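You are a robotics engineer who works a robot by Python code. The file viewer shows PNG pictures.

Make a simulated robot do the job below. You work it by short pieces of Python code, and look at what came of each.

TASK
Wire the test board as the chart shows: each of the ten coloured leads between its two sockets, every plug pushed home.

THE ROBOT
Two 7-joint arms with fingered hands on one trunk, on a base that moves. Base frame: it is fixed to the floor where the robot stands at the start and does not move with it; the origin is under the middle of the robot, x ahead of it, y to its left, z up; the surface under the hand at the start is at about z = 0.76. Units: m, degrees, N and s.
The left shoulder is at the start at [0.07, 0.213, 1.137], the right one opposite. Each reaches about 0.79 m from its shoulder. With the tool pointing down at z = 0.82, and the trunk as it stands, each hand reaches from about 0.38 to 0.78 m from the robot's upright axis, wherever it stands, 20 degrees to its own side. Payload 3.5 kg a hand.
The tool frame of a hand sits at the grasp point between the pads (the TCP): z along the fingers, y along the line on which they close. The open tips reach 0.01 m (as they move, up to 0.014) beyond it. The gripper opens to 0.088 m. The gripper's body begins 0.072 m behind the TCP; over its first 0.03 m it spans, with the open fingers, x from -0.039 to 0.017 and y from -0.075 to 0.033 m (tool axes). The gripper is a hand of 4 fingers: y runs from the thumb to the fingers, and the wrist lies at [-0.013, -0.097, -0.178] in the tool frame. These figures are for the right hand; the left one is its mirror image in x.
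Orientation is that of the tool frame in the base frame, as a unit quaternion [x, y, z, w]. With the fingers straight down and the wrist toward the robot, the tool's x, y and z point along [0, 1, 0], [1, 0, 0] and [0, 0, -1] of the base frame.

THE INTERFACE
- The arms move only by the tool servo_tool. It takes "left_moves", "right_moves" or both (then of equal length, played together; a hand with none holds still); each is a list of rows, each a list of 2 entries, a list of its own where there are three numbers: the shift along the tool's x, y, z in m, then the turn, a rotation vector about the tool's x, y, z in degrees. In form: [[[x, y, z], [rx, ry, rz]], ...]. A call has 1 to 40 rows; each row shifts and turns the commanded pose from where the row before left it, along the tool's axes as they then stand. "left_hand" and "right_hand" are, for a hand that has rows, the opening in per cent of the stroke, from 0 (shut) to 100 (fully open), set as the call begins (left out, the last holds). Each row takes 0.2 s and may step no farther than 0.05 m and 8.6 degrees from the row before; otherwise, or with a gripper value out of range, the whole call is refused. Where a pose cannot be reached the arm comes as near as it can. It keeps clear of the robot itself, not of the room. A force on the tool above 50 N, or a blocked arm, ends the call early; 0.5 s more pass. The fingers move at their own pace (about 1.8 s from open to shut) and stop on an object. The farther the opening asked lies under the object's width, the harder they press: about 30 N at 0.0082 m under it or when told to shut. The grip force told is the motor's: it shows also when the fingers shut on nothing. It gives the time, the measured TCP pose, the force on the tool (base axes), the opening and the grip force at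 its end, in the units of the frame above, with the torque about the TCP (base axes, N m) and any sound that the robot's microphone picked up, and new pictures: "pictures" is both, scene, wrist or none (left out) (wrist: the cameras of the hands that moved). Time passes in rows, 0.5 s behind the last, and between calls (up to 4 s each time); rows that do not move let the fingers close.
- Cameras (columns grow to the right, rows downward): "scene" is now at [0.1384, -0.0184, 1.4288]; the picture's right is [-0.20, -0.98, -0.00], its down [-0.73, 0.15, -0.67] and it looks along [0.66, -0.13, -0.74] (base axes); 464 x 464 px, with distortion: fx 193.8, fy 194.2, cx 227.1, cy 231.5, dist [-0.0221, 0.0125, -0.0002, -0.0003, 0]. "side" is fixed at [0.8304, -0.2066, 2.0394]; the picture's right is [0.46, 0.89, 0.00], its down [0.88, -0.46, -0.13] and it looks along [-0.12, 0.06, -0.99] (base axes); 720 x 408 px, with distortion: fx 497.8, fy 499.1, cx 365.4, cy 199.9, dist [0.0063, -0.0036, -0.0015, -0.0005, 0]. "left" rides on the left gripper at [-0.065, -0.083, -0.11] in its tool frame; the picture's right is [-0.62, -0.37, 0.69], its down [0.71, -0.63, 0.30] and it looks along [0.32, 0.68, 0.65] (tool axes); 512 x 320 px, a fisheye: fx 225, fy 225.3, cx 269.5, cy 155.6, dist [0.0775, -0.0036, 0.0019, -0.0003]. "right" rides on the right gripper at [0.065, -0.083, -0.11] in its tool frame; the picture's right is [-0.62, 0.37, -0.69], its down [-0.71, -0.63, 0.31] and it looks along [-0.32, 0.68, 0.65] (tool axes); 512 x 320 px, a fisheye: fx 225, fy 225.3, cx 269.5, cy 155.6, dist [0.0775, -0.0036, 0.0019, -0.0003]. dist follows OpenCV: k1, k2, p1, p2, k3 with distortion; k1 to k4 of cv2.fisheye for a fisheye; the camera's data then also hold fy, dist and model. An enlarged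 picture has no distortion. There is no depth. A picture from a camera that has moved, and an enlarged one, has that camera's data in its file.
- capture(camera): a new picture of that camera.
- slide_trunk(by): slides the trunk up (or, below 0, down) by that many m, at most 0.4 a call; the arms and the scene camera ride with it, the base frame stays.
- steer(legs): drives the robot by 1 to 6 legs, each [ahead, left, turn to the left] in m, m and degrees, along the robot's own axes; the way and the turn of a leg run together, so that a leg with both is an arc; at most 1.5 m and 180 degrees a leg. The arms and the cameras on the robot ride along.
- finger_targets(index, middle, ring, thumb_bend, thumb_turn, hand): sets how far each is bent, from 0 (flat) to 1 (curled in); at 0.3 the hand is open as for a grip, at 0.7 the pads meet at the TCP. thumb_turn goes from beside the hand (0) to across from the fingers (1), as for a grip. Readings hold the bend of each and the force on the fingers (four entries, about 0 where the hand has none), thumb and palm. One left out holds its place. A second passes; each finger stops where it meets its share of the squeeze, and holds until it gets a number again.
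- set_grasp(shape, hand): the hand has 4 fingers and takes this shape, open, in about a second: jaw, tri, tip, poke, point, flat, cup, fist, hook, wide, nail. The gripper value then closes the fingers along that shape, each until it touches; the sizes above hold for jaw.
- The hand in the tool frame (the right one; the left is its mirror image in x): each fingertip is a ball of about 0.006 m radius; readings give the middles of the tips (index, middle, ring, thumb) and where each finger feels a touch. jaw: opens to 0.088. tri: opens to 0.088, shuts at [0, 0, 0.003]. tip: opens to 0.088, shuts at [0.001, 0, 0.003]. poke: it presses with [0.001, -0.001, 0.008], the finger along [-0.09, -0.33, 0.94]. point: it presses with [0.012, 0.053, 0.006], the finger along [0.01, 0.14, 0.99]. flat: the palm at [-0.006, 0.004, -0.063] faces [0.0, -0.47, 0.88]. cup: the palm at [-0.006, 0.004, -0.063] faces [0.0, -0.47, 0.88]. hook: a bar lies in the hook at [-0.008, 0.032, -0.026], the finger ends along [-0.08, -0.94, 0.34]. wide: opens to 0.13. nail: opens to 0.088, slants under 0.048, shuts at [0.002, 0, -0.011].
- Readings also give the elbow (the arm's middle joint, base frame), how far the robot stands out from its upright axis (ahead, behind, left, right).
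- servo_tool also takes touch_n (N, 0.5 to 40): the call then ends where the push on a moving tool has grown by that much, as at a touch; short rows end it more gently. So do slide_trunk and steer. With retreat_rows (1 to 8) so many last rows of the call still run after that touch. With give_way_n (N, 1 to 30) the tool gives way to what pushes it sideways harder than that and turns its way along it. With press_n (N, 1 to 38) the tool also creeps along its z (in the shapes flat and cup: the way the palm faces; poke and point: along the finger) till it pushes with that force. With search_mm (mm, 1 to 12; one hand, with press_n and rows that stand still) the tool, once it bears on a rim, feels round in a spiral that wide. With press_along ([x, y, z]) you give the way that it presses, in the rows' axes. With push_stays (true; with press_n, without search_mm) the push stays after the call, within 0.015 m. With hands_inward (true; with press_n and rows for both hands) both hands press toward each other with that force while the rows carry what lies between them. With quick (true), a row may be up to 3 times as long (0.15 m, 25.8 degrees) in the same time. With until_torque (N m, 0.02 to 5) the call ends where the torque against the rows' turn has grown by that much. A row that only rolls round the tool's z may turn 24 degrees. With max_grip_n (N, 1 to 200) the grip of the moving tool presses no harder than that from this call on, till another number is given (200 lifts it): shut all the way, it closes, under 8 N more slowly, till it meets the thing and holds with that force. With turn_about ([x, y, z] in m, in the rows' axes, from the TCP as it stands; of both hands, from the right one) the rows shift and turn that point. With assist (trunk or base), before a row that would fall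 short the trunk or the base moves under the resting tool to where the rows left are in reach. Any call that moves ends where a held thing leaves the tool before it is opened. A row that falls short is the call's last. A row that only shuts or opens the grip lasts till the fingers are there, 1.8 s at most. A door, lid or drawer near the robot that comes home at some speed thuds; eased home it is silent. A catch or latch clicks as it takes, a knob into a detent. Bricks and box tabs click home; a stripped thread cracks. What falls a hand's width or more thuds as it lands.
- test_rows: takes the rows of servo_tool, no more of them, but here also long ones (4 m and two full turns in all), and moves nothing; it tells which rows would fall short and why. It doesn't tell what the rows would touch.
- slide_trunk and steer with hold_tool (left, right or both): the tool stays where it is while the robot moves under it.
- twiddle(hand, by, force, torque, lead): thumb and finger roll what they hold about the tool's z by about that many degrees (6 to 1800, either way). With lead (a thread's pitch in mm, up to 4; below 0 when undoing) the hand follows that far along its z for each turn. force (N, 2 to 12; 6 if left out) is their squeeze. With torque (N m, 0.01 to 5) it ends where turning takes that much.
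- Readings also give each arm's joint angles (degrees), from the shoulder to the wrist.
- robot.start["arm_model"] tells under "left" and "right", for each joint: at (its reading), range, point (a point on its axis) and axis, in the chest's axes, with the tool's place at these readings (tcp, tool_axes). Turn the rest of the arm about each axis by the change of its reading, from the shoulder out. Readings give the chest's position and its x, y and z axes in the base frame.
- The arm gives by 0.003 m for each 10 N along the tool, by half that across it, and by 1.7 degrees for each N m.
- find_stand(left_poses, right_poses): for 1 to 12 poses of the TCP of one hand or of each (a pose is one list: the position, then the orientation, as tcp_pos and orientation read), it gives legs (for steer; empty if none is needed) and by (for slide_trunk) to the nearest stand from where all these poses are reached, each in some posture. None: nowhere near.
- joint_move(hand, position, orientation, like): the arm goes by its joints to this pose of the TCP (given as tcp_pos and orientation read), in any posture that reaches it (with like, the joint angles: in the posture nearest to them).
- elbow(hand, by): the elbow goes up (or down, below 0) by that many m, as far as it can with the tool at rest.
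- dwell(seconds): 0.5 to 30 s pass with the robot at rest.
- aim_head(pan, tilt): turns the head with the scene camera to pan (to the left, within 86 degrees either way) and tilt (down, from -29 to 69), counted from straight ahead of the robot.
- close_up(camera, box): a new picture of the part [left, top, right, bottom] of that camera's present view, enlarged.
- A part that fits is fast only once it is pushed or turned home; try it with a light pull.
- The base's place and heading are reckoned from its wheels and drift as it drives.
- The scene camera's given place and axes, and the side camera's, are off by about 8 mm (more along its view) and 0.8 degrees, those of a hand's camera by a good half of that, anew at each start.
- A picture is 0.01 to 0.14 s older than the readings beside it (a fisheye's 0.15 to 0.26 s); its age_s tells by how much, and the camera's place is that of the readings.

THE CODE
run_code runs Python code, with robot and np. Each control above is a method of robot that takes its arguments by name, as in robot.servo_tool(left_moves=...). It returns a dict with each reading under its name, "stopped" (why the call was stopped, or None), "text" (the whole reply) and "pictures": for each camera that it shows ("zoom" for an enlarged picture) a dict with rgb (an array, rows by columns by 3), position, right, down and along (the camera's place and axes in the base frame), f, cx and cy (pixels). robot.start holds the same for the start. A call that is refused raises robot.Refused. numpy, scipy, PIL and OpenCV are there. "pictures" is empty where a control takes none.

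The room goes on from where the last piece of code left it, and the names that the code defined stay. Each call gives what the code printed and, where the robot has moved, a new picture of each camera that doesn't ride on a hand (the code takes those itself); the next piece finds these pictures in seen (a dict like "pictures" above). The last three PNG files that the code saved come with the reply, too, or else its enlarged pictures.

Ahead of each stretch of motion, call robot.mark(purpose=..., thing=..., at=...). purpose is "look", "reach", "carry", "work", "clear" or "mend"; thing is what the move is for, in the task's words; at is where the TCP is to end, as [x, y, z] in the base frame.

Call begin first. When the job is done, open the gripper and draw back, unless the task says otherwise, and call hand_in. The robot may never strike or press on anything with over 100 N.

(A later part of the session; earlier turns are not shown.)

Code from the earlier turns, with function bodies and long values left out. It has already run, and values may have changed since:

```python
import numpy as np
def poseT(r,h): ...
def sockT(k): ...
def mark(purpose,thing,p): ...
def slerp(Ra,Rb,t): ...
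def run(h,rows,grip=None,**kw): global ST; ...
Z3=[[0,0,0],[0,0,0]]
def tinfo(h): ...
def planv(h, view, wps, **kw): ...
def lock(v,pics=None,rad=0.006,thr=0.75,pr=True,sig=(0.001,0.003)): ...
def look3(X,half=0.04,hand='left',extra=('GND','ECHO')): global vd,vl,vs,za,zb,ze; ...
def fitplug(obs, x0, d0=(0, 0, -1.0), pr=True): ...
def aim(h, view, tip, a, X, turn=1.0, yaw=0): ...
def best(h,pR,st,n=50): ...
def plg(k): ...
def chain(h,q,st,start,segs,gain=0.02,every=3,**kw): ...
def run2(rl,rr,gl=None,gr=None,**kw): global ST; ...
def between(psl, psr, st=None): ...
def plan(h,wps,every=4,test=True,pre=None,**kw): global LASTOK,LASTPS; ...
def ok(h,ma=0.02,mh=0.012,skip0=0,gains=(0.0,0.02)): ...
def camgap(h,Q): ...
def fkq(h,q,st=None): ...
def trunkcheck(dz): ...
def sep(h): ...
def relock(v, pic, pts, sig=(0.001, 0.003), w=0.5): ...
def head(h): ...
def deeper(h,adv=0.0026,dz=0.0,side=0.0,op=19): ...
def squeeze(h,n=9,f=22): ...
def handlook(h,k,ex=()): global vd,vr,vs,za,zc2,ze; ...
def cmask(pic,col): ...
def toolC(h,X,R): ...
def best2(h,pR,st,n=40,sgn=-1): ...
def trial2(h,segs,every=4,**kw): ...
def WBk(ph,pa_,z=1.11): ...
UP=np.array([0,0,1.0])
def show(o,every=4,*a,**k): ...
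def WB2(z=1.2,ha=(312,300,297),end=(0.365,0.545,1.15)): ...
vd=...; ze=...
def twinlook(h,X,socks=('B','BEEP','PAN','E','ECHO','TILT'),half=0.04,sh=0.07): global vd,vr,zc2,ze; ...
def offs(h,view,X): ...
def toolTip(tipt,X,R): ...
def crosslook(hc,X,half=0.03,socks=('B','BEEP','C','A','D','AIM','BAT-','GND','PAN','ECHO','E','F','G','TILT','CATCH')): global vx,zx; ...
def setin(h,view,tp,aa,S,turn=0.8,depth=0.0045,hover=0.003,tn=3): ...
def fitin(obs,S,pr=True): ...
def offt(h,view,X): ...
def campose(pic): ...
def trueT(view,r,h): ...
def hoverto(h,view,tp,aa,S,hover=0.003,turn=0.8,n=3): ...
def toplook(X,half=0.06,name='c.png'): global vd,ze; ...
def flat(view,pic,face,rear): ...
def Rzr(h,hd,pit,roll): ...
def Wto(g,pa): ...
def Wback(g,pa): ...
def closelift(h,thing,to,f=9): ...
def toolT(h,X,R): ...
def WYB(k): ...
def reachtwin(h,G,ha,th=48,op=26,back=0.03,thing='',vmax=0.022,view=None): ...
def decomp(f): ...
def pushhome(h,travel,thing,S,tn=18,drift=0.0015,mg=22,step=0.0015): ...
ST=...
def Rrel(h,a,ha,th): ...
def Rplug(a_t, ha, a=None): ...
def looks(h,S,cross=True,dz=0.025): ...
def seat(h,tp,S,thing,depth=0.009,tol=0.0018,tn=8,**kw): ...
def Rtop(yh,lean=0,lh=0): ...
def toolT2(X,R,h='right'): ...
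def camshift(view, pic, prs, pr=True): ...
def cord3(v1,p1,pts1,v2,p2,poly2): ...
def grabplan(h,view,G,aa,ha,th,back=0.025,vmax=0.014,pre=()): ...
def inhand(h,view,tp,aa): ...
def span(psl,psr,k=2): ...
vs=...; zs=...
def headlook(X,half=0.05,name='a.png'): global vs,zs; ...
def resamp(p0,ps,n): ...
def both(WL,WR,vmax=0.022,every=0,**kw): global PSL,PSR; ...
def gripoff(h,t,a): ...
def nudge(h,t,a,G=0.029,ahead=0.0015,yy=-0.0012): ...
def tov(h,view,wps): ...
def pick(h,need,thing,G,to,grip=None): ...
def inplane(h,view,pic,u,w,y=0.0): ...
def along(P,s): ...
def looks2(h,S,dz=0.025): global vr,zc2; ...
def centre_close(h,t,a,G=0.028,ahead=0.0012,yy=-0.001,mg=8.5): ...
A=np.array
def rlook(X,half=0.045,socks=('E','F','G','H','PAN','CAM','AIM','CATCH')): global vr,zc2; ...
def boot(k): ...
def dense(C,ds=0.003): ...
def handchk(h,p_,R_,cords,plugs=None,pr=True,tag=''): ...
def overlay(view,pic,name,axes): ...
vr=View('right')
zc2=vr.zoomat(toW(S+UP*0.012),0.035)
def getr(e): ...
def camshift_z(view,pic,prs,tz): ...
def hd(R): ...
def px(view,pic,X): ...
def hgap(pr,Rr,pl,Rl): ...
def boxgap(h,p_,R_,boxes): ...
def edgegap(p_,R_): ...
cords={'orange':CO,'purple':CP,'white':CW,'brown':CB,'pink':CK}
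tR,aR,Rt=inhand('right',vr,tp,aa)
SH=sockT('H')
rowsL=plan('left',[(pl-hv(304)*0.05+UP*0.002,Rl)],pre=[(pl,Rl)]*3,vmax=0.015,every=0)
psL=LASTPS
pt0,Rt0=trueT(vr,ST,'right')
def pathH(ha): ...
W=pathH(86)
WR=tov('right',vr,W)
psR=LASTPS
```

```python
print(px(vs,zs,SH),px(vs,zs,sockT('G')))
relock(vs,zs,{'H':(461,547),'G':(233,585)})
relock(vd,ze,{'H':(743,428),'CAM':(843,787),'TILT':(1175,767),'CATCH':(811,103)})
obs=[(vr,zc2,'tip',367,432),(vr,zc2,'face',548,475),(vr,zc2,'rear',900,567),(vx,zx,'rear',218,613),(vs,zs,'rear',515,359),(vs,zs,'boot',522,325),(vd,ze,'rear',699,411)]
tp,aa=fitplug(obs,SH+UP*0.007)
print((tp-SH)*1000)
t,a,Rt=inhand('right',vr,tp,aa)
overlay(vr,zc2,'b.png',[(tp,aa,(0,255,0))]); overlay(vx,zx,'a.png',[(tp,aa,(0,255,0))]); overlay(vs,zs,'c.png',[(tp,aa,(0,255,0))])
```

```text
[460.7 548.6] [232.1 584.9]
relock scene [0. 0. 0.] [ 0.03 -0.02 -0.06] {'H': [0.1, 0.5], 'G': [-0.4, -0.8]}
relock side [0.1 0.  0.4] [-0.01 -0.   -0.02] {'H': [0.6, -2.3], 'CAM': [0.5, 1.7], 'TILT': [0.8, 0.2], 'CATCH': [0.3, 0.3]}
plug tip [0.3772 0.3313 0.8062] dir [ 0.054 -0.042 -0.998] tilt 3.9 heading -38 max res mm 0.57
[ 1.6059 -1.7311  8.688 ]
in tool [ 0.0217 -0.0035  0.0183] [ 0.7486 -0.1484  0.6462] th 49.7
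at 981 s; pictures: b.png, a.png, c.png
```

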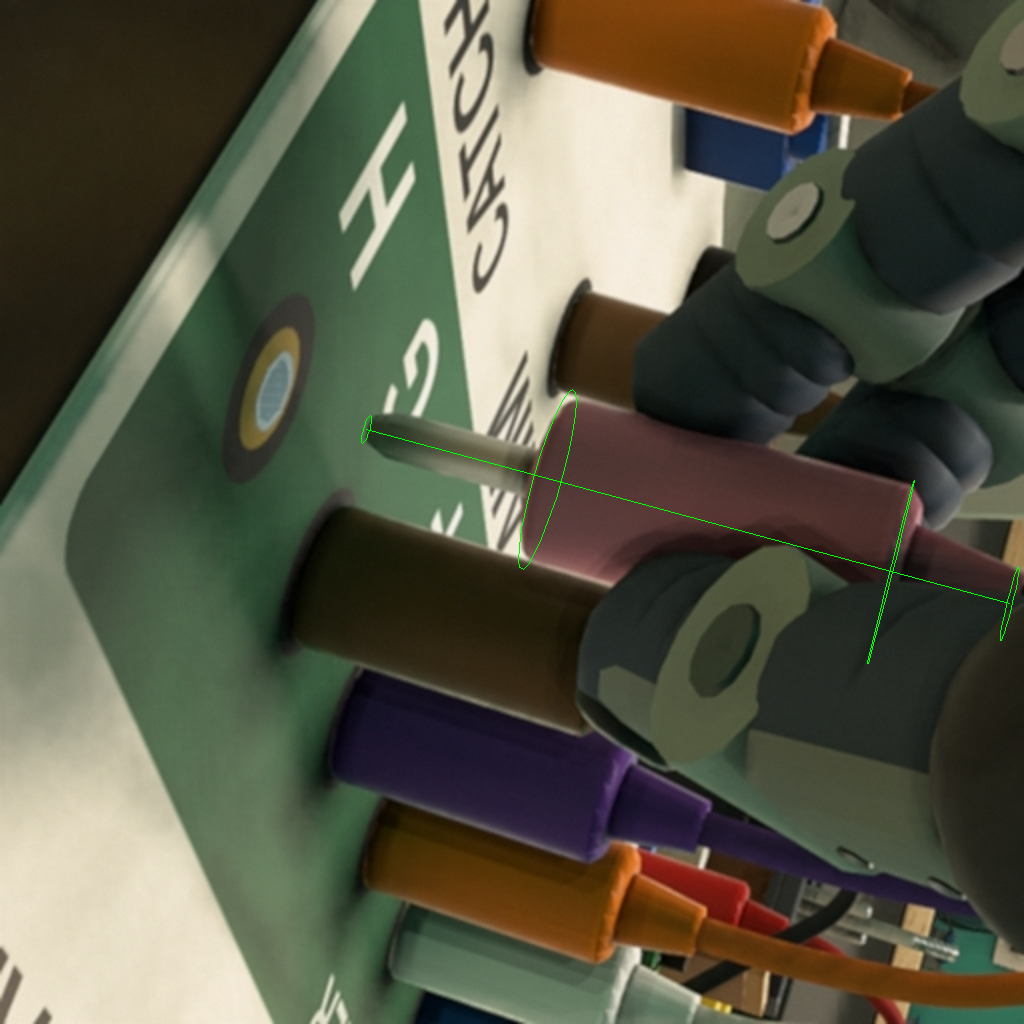

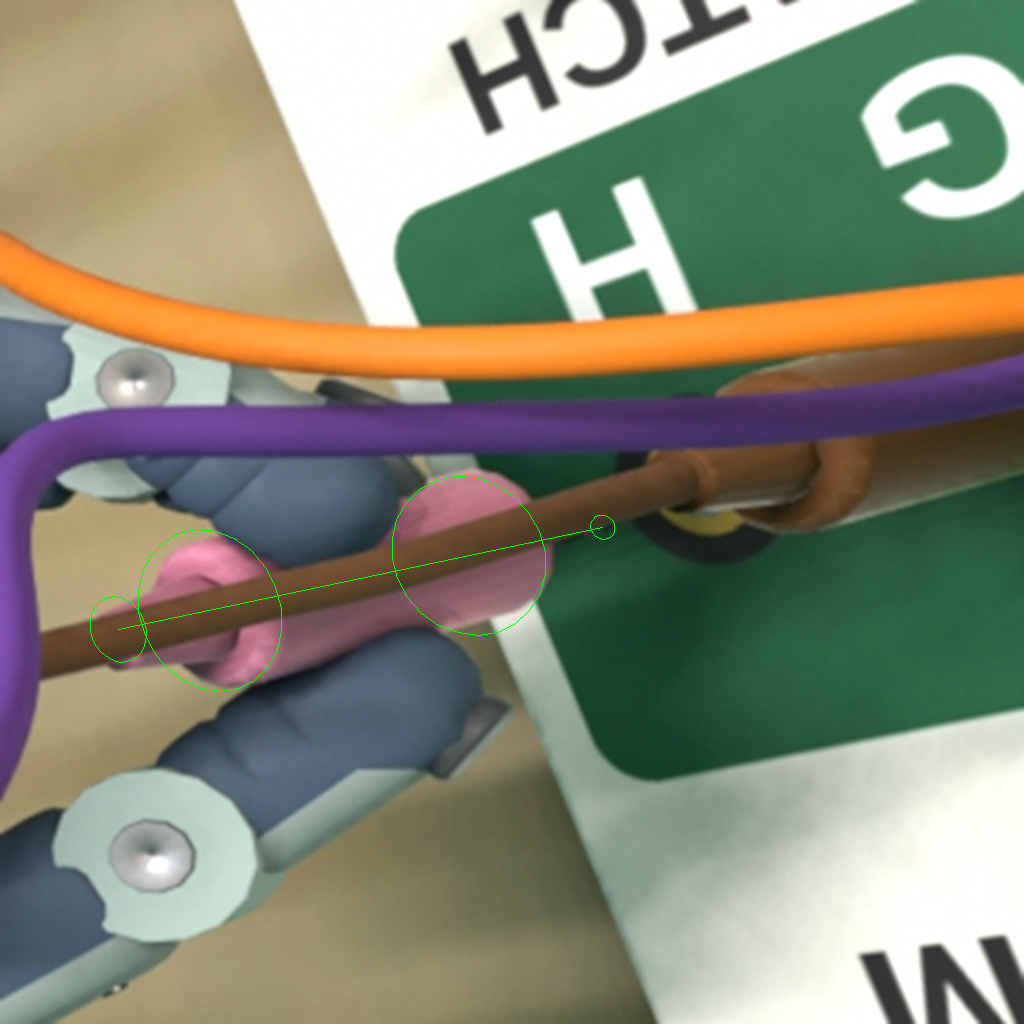

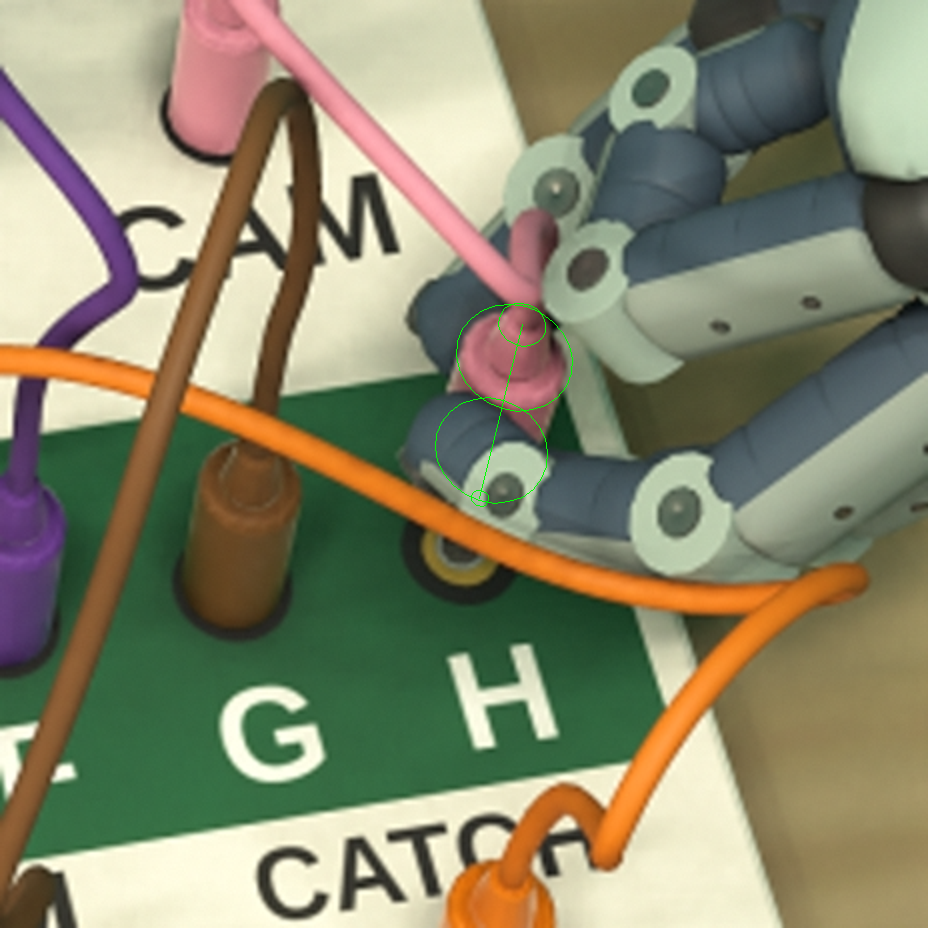

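```python
rows=hoverto('right',vr,tp,aa,SH,turn=0.8,n=3)
tr=robot.test_rows(right_moves=rows+[[[float(x) for x in poseT(ST,'right')[1].T@(-UP*0.018)],[0,0,0]]])['text'].split('\n')[0]; print(tr)
if 'every row is in reach' in tr:
    mark('carry','pink lead, plug to socket H',SH+UP*0.03)
    run('right',rows+[Z3]*2); tinfo('right')
    rlook(SH+UP*0.018,0.035); crosslook('left',SH+UP*0.018,0.035); headlook(SH+UP*0.02,0.04,'c.png')
```

```text
move [-0.4  0.8 -5.7]
every row is in reach
right stop: None T [0.3739 0.3327 0.8287] F [-0.4087 -0.0543  0.2   ] w 0.0063 grip 8.4 q [  72   31   46   38  -52 -101 -150] el [0.22 0.18 1.08] zc 1.1831
    {'left_mean force': [-0.16, -0.53, 0.23], 'right_mean force': [-0.29, 0.04, -0.17], 'right_touch': [[0.0063, 0.0055, 0.0048], [-0.0055, 0.0057, 0.001], None, [0.0001, -0.0044, 0.0022]], "right joints allow a turn about the tool's z of": [320.0, -30.0]}
  pinch [0.3743 0.3357 0.8261] ff [4.7, 3.2, 0.0, 0.0, 7.8, 0.0] tips [0.0072, 0.0082, 0.0042] [-0.0001, -0.0095, 0.0016] touch [[0.0063, 0.0055, 0.0048], [-0.0055, 0.0057, 0.001], None, [0.0001, -0.0044, 0.0022]] depth [0.0071, -0.0042, None, 0.0021]
right no sockets
left no sockets
scene no sockets
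at 982 s; pictures: scene, side, b.png, a.png, c.png
```

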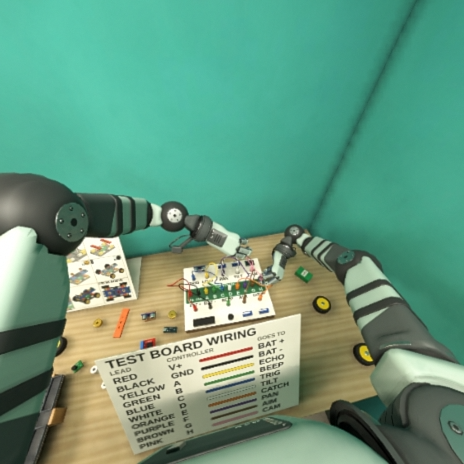

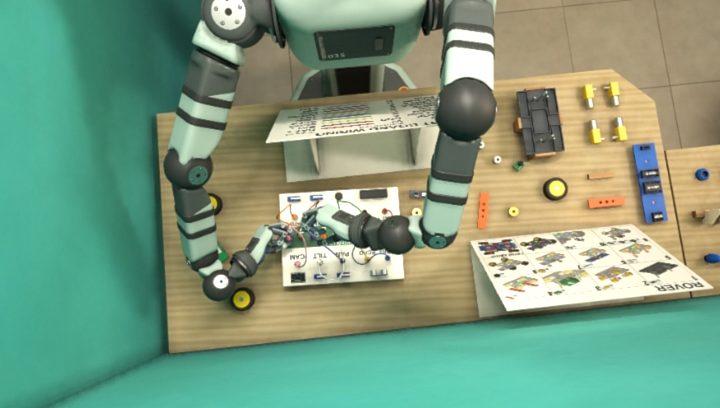

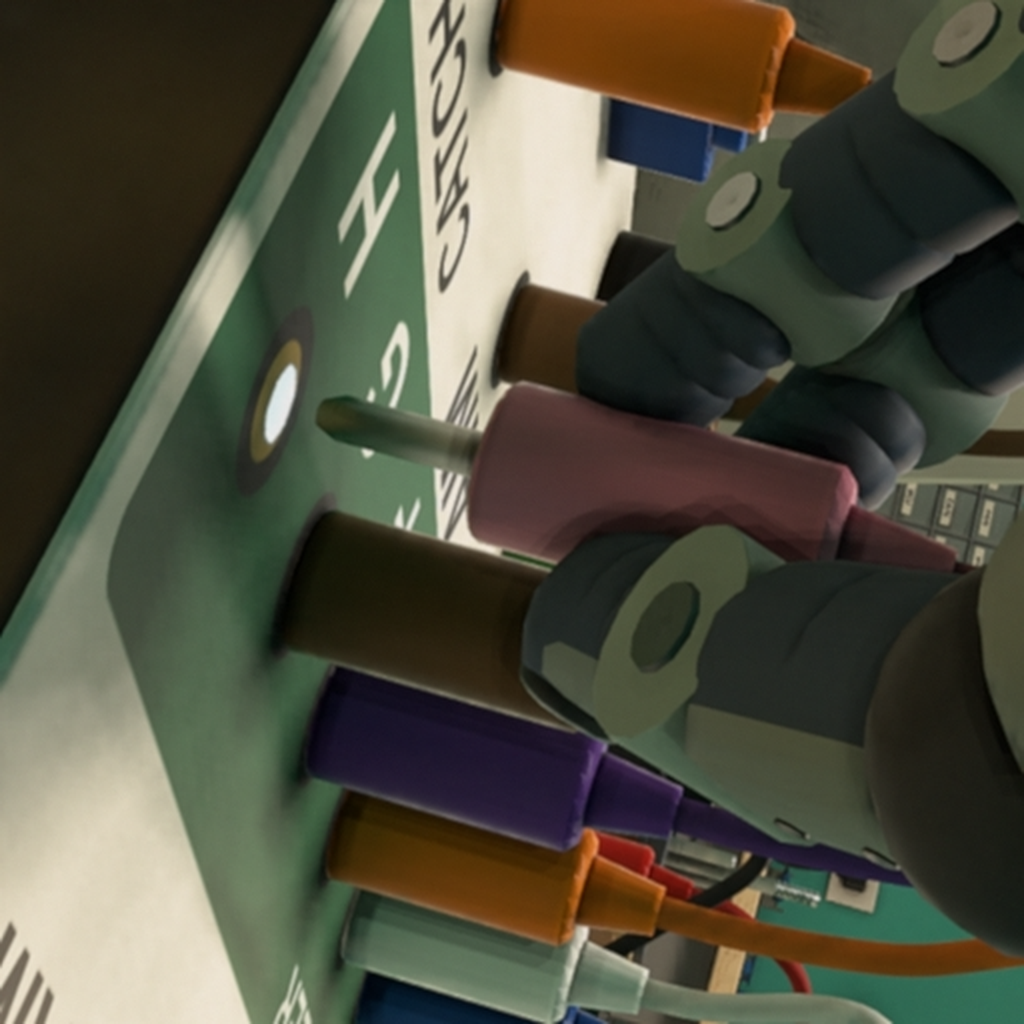

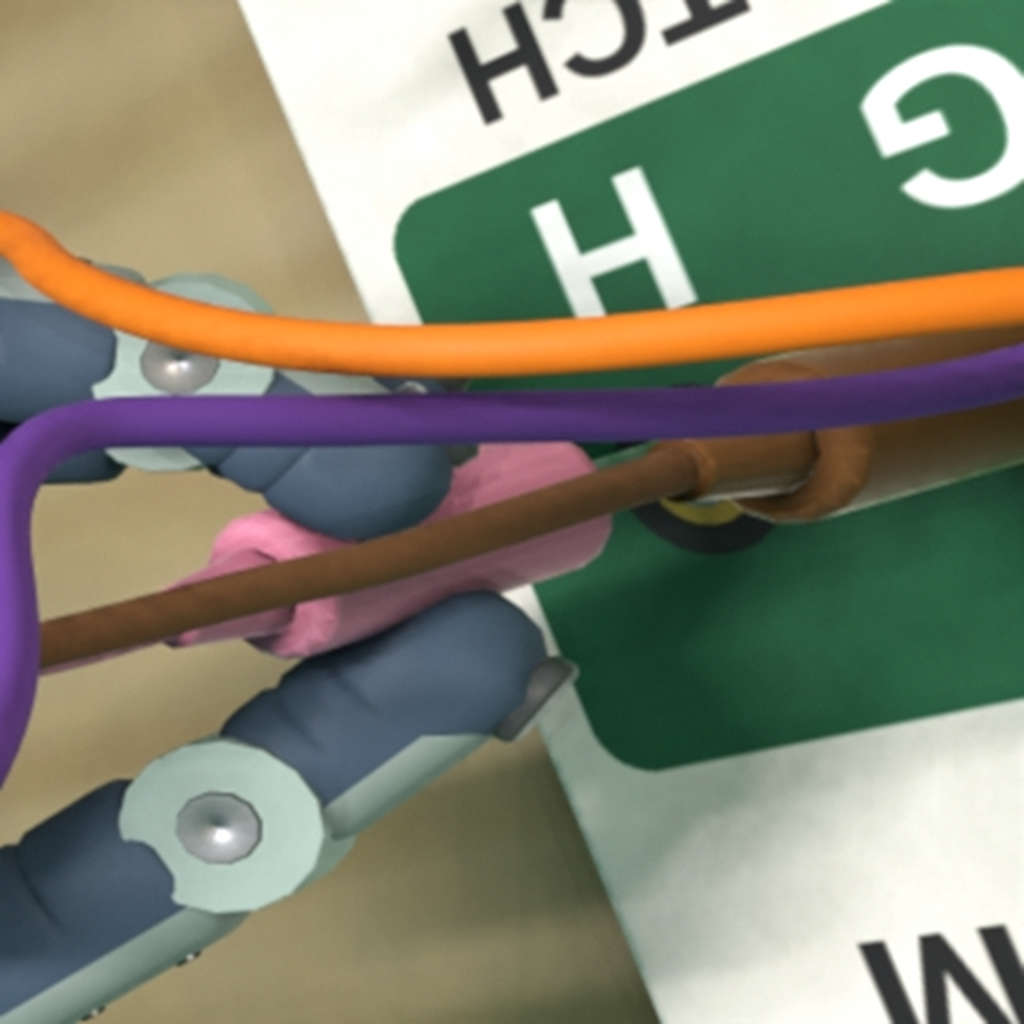

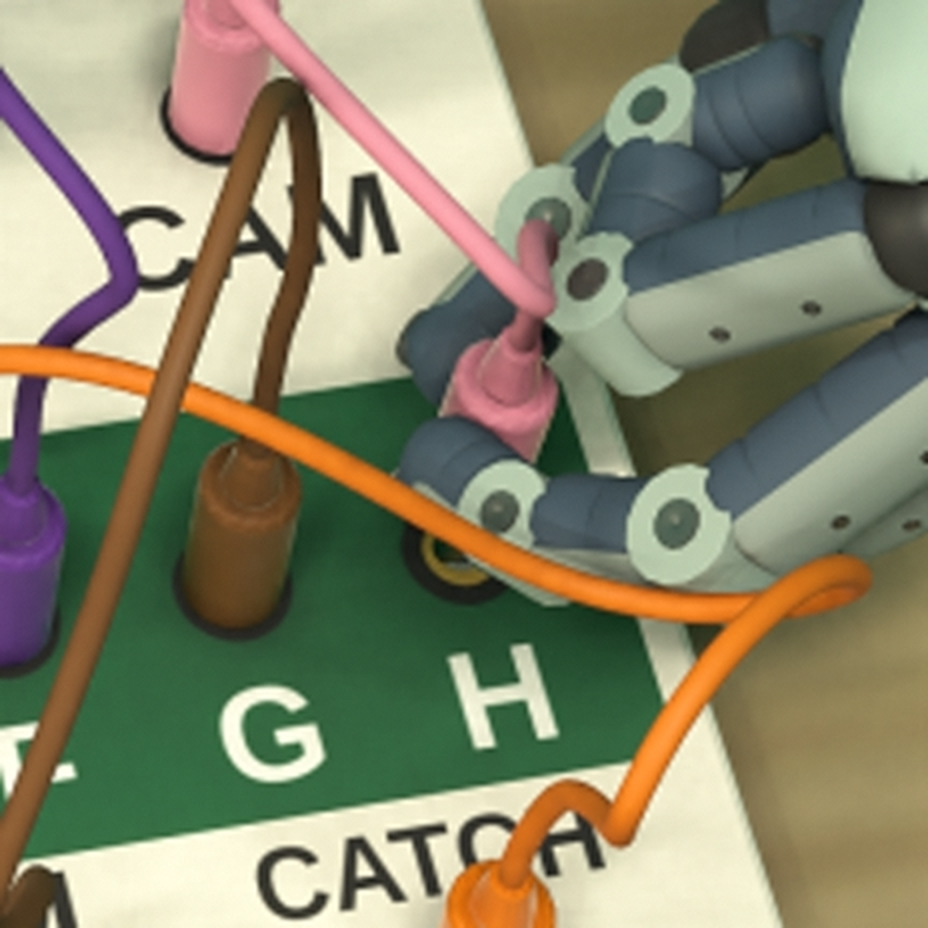

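```python
relock(vr,zc2,{'H':(276,401)})
relock(vx,zx,{'H':(701,468)})
relock(vs,zs,{'H':(461,547),'G':(233,585)})
obs=[(vr,zc2,'tip',318,414),(vr,zc2,'face',493,457),(vr,zc2,'rear',838,548),(vx,zx,'rear',276,587),(vs,zs,'rear',505,385),(vs,zs,'boot',517,349)]
tp,aa=fitplug(obs,SH+UP*0.003)
print((tp-SH)*1000)
t,a,Rt=inhand('right',vr,tp,aa)
overlay(vr,zc2,'b.png',[(tp,aa,(0,255,0))]); overlay(vx,zx,'a.png',[(tp,aa,(0,255,0))]); overlay(vs,zs,'c.png',[(tp,aa,(0,255,0))])
```

```text
relock right [0.9 0.4 1.6] [ 0.11 -0.01 -0.06] {'H': [0.1, 0.0]}
relock left [-0.5 -0.9  0.9] [-0.24  0.1  -0.01] {'H': [-0.1, 0.2]}
relock scene [0. 0. 0.] [ 0.03 -0.02 -0.06] {'H': [0.1, 0.6], 'G': [-0.4, -0.7]}
plug tip [0.3754 0.3334 0.8006] dir [ 0.014  0.001 -1.   ] tilt 0.8 heading 4 max res mm 0.46
[-0.147   0.3049  3.1019]
in tool [ 0.0218 -0.0035  0.0177] [ 0.7461 -0.1488  0.6489] th 49.5
at 982 s; pictures: b.png, a.png, c.png
```

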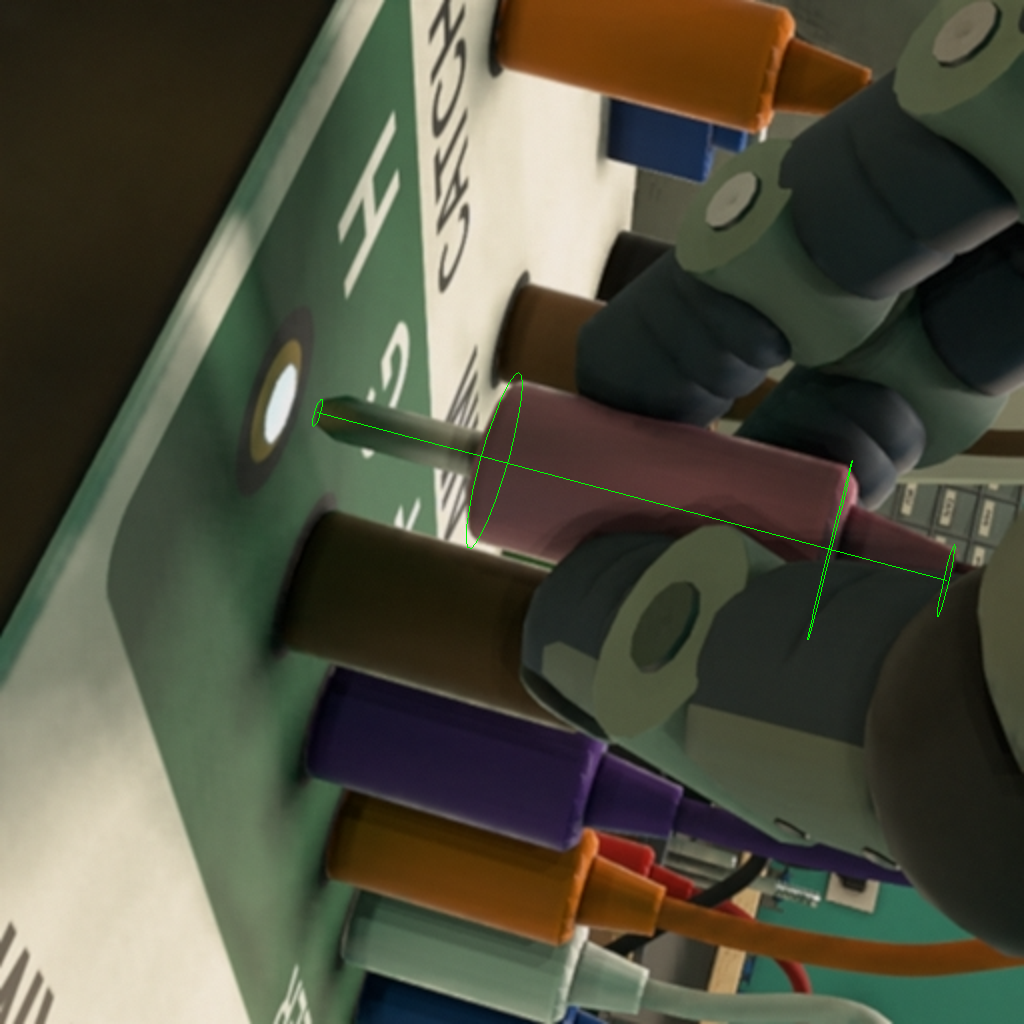

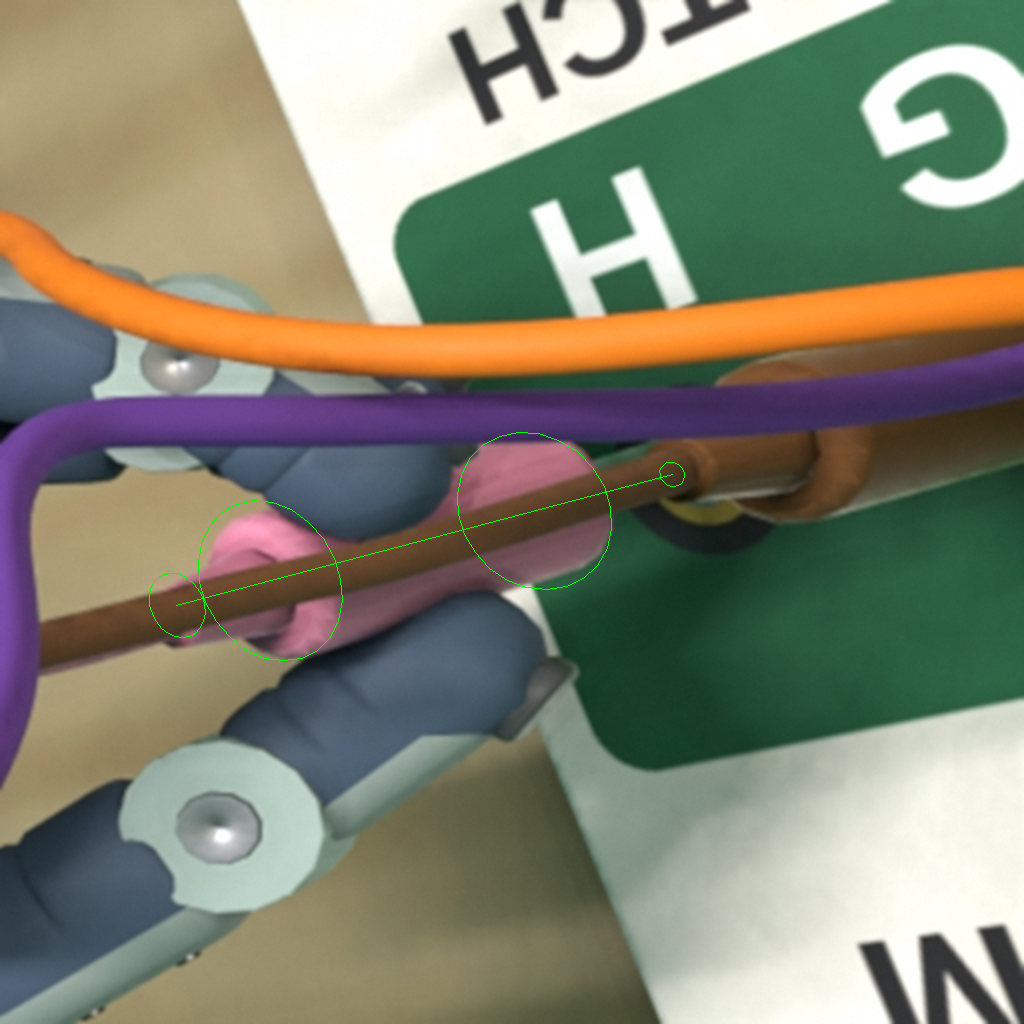

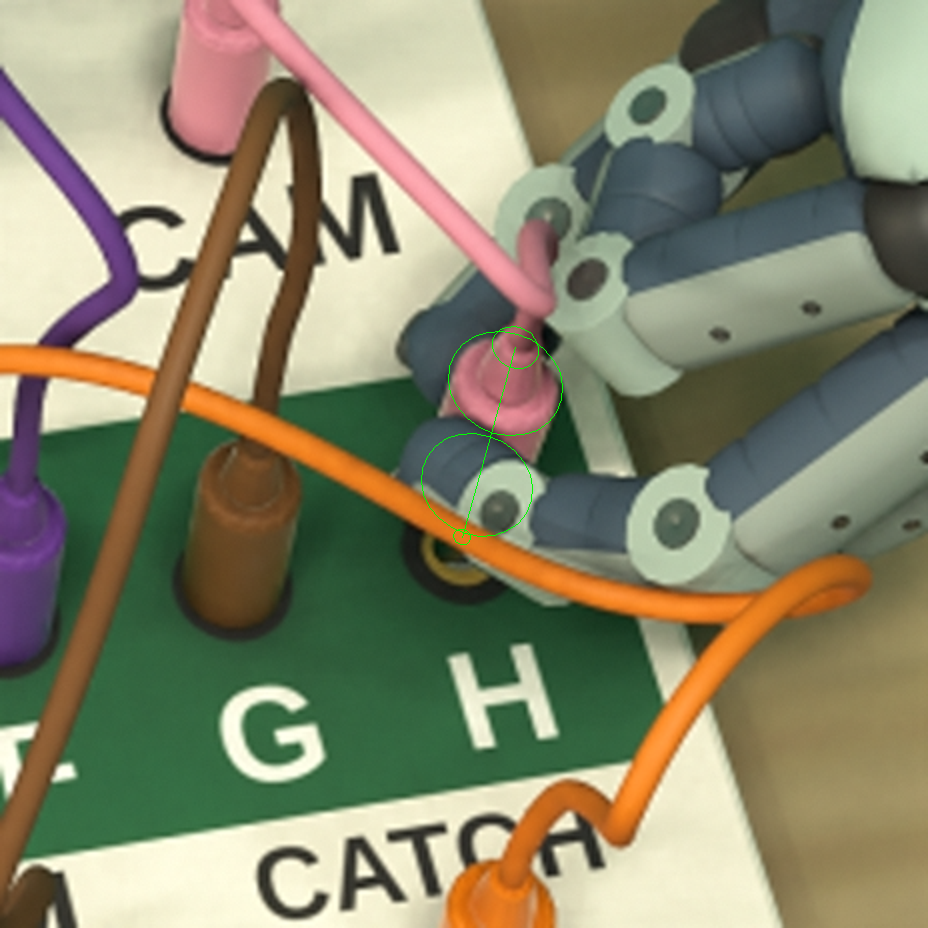

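```python
thing='pink lead, plug in socket H'
seat('right',tp,SH,thing,depth=0.010,tol=0.0022)
rlook(SH+UP*0.018,0.035); crosslook('left',SH+UP*0.018,0.035)
```

```text
offset mm [ 0.1 -0.3 -3.1]
right stop: stopped in row 7 (right hand): the force on the tool changed by as much as was asked; the commanded pose now lies on the row's line, as far along as the tool got T [0.3757 0.3325 0.8248] F [ 0.0156 -0.8543  2.3   ] w 0.0063 grip 8.8 q [  71   30   46   37  -51 -102 -152] el [0.22 0.19 1.08] zc 1.183
    {'right_touch': [[0.0055, 0.0067, 0.0053], [-0.0057, 0.0058, 0.0008], None, [-0.0009, -0.0047, 0.0025]], "right joints allow a turn about the tool's z of": [320.0, -30.0], 'stopped in row 7 (right hand)': "the force on the tool changed by as much as was asked; the commanded pose now lies on the row's line, as far along as the tool got"}
  pinch [0.3761 0.3355 0.8222] ff [6.0, 3.5, 0.0, 0.0, 7.9, 0.0] tips [0.0072, 0.0082, 0.0042] [-0.0012, -0.0093, 0.0018] touch [[0.0055, 0.0067, 0.0053], [-0.0057, 0.0058, 0.0008], None, [-0.0009, -0.0047, 0.0025]] depth [0.0066, -0.0045, None, 0.0016]
right no sockets
left no sockets
at 984 s; pictures: scene, side, b.png, a.png
```

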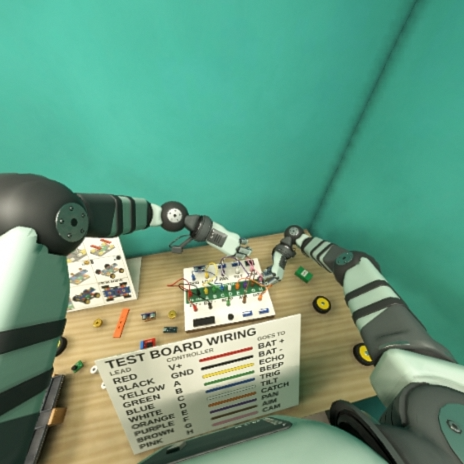

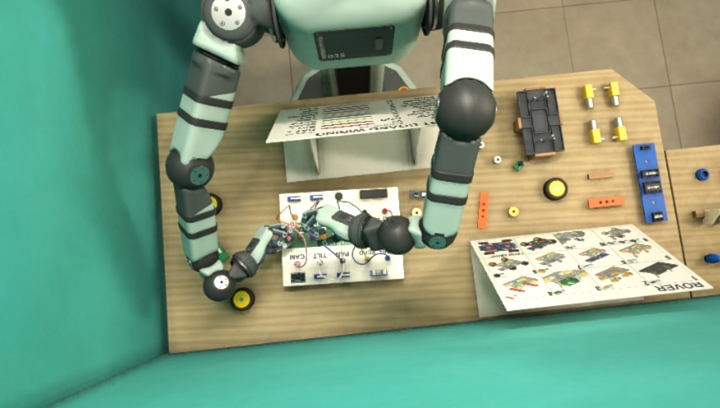

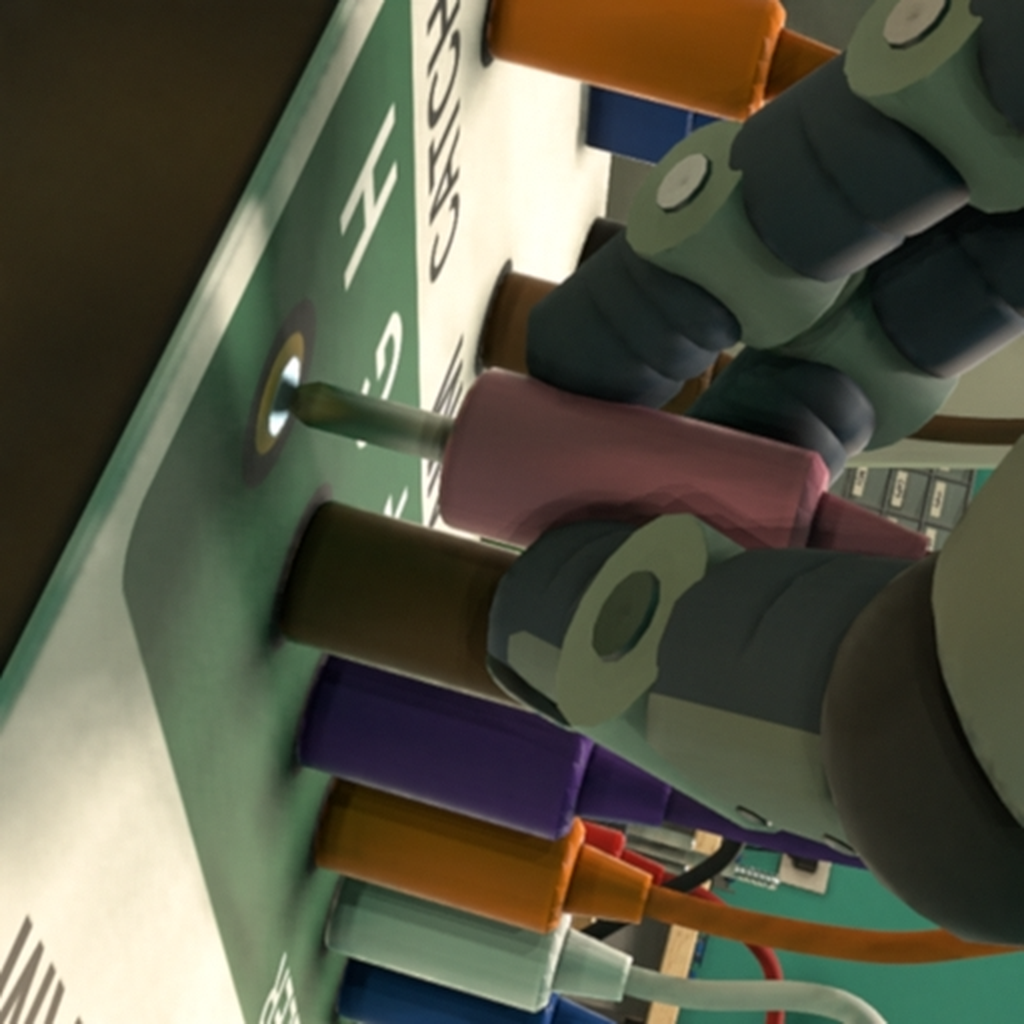

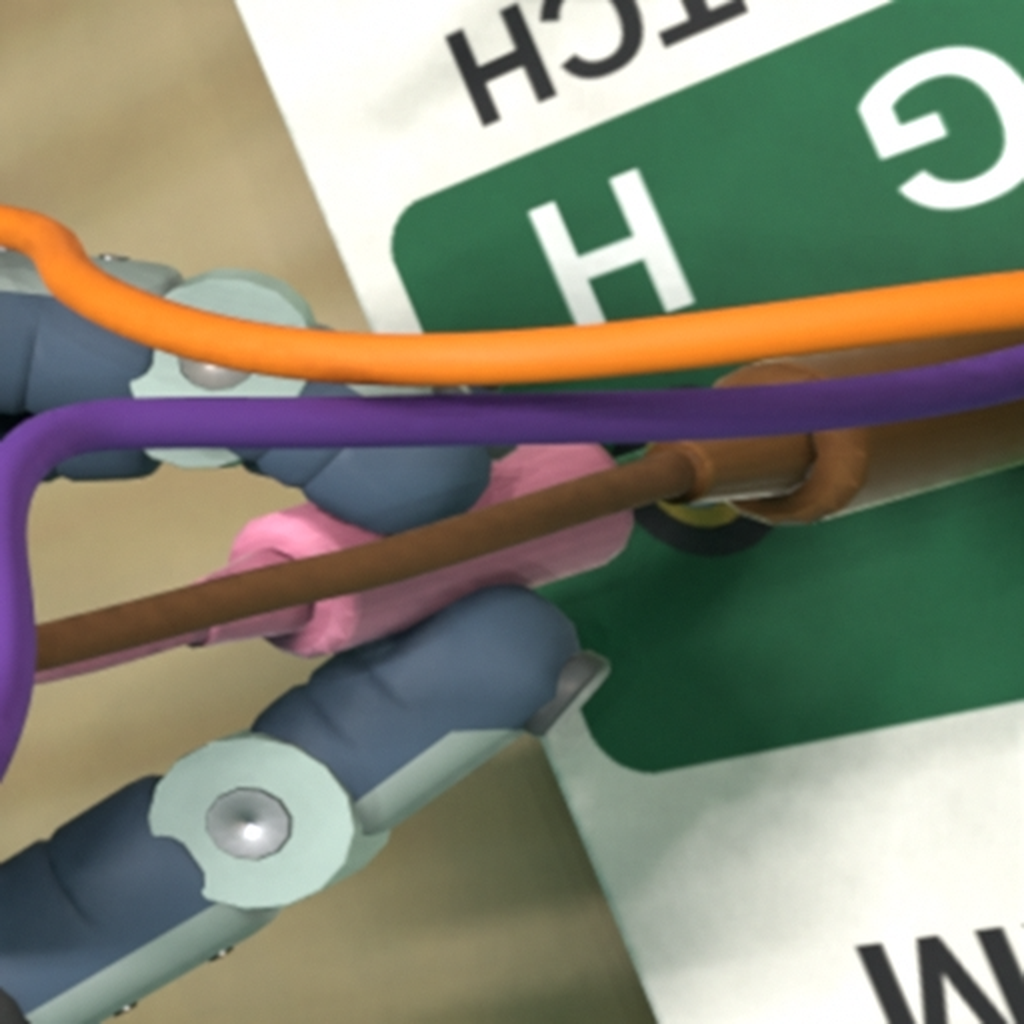

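```python
relock(vr,zc2,{'H':(281,392)})
relock(vx,zx,{'H':(699,470)})
toplook(SH+UP*0.02,0.03,'d.png'); headlook(SH+UP*0.02,0.04,'c.png')
from PIL import Image
im=Image.open('b.png'); im.crop((200,270,480,520)).resize((1120,1000),Image.LANCZOS).save('e.png')
print(ST['text'][:1500])
```

```text
relock right [1.7 0.4 1.3] [ 0.1  -0.02 -0.11] {'H': [0.1, 0.3]}
relock left [-0.5 -0.8  0.9] [-0.22  0.1  -0.01] {'H': [0.1, -0.3]}
side no sockets
scene no sockets
time_s: 984.1
left_tcp_pos: [0.7298, -0.2696, 1.0295]
left_orientation: [0.727, -0.565, 0.278, 0.274]
left_contact_force: [0.3, 0.8, -0.1]
left_torque: [0.04, 0.0, -0.01]
left_grip_width: 0.0278
left_finger_force: 0.0
left_shape: tri
left_bend: [0.58, 0.58, 0.95, 0.56, 1.0]
left_finger forces: [0.1, 0.1, 0.1, 0.1, 0.0, 0.0]
left_fingertips: [[-0.0083, 0.0192, 0.0033], [0.0068, 0.0202, 0.0033], [0.021, -0.0049, -0.0477], [-0.0001, -0.0201, 0.0022]]
left_joint angles: [124.9, -11.8, 7.0, 82.5, -67.6, -19.4, -108.6]
left_elbow: [0.6917, 0.0302, 1.3235]
right_tcp_pos: [0.6905, -0.3415, 0.8248]
right_orientation: [-0.428, 0.8, 0.261, 0.329]
right_contact_force: [-0.3, -0.8, 2.3]
right_torque: [0.05, 0.01, 0.03]
right_grip_width: 0.0063
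right_finger_force: 8.8
right_shape: tri
right_bend: [0.66, 0.67, 1.0, 0.67, 1.0]
right_finger forces: [6.0, 3.5, 0.0, 0.0, 7.9, 0.0]
right_fingertips: [[0.0072, 0.0082, 0.0042], [-0.0081, 0.0088, 0.0024], [-0.0204, -0.0038, -0.055], [-0.0012, -0.0093, 0.0018]]
right_touch: [[0.0055, 0.0067, 0.0053], [-0.0057, 0.0058, 0.0008], -, [-0.0009, -0.0047, 0.0025]]
right_joint angles: [71.1, 30.2, 46.1, 37.1, -51.0, -101.7, -151.7]
right_elbow: [0.4989, -0.4207, 1.0775]
right joints allow a turn about the tool's z of: [320.0, -30.0]
trunk travel left (down, up): [-0.746, 0.094]
robot x, y, heading: [0.338, 0.0109, -21.7]
stands out: [0.611, 0.265, 0.274, 0.433]
chest position: [0.3404, 0.0123, 1.183]
chest axes: [[0.9288, -0.3706, -0.0037], [0.3706, 0.9288,
at 984 s; pictures: d.png, c.png, e.png
```

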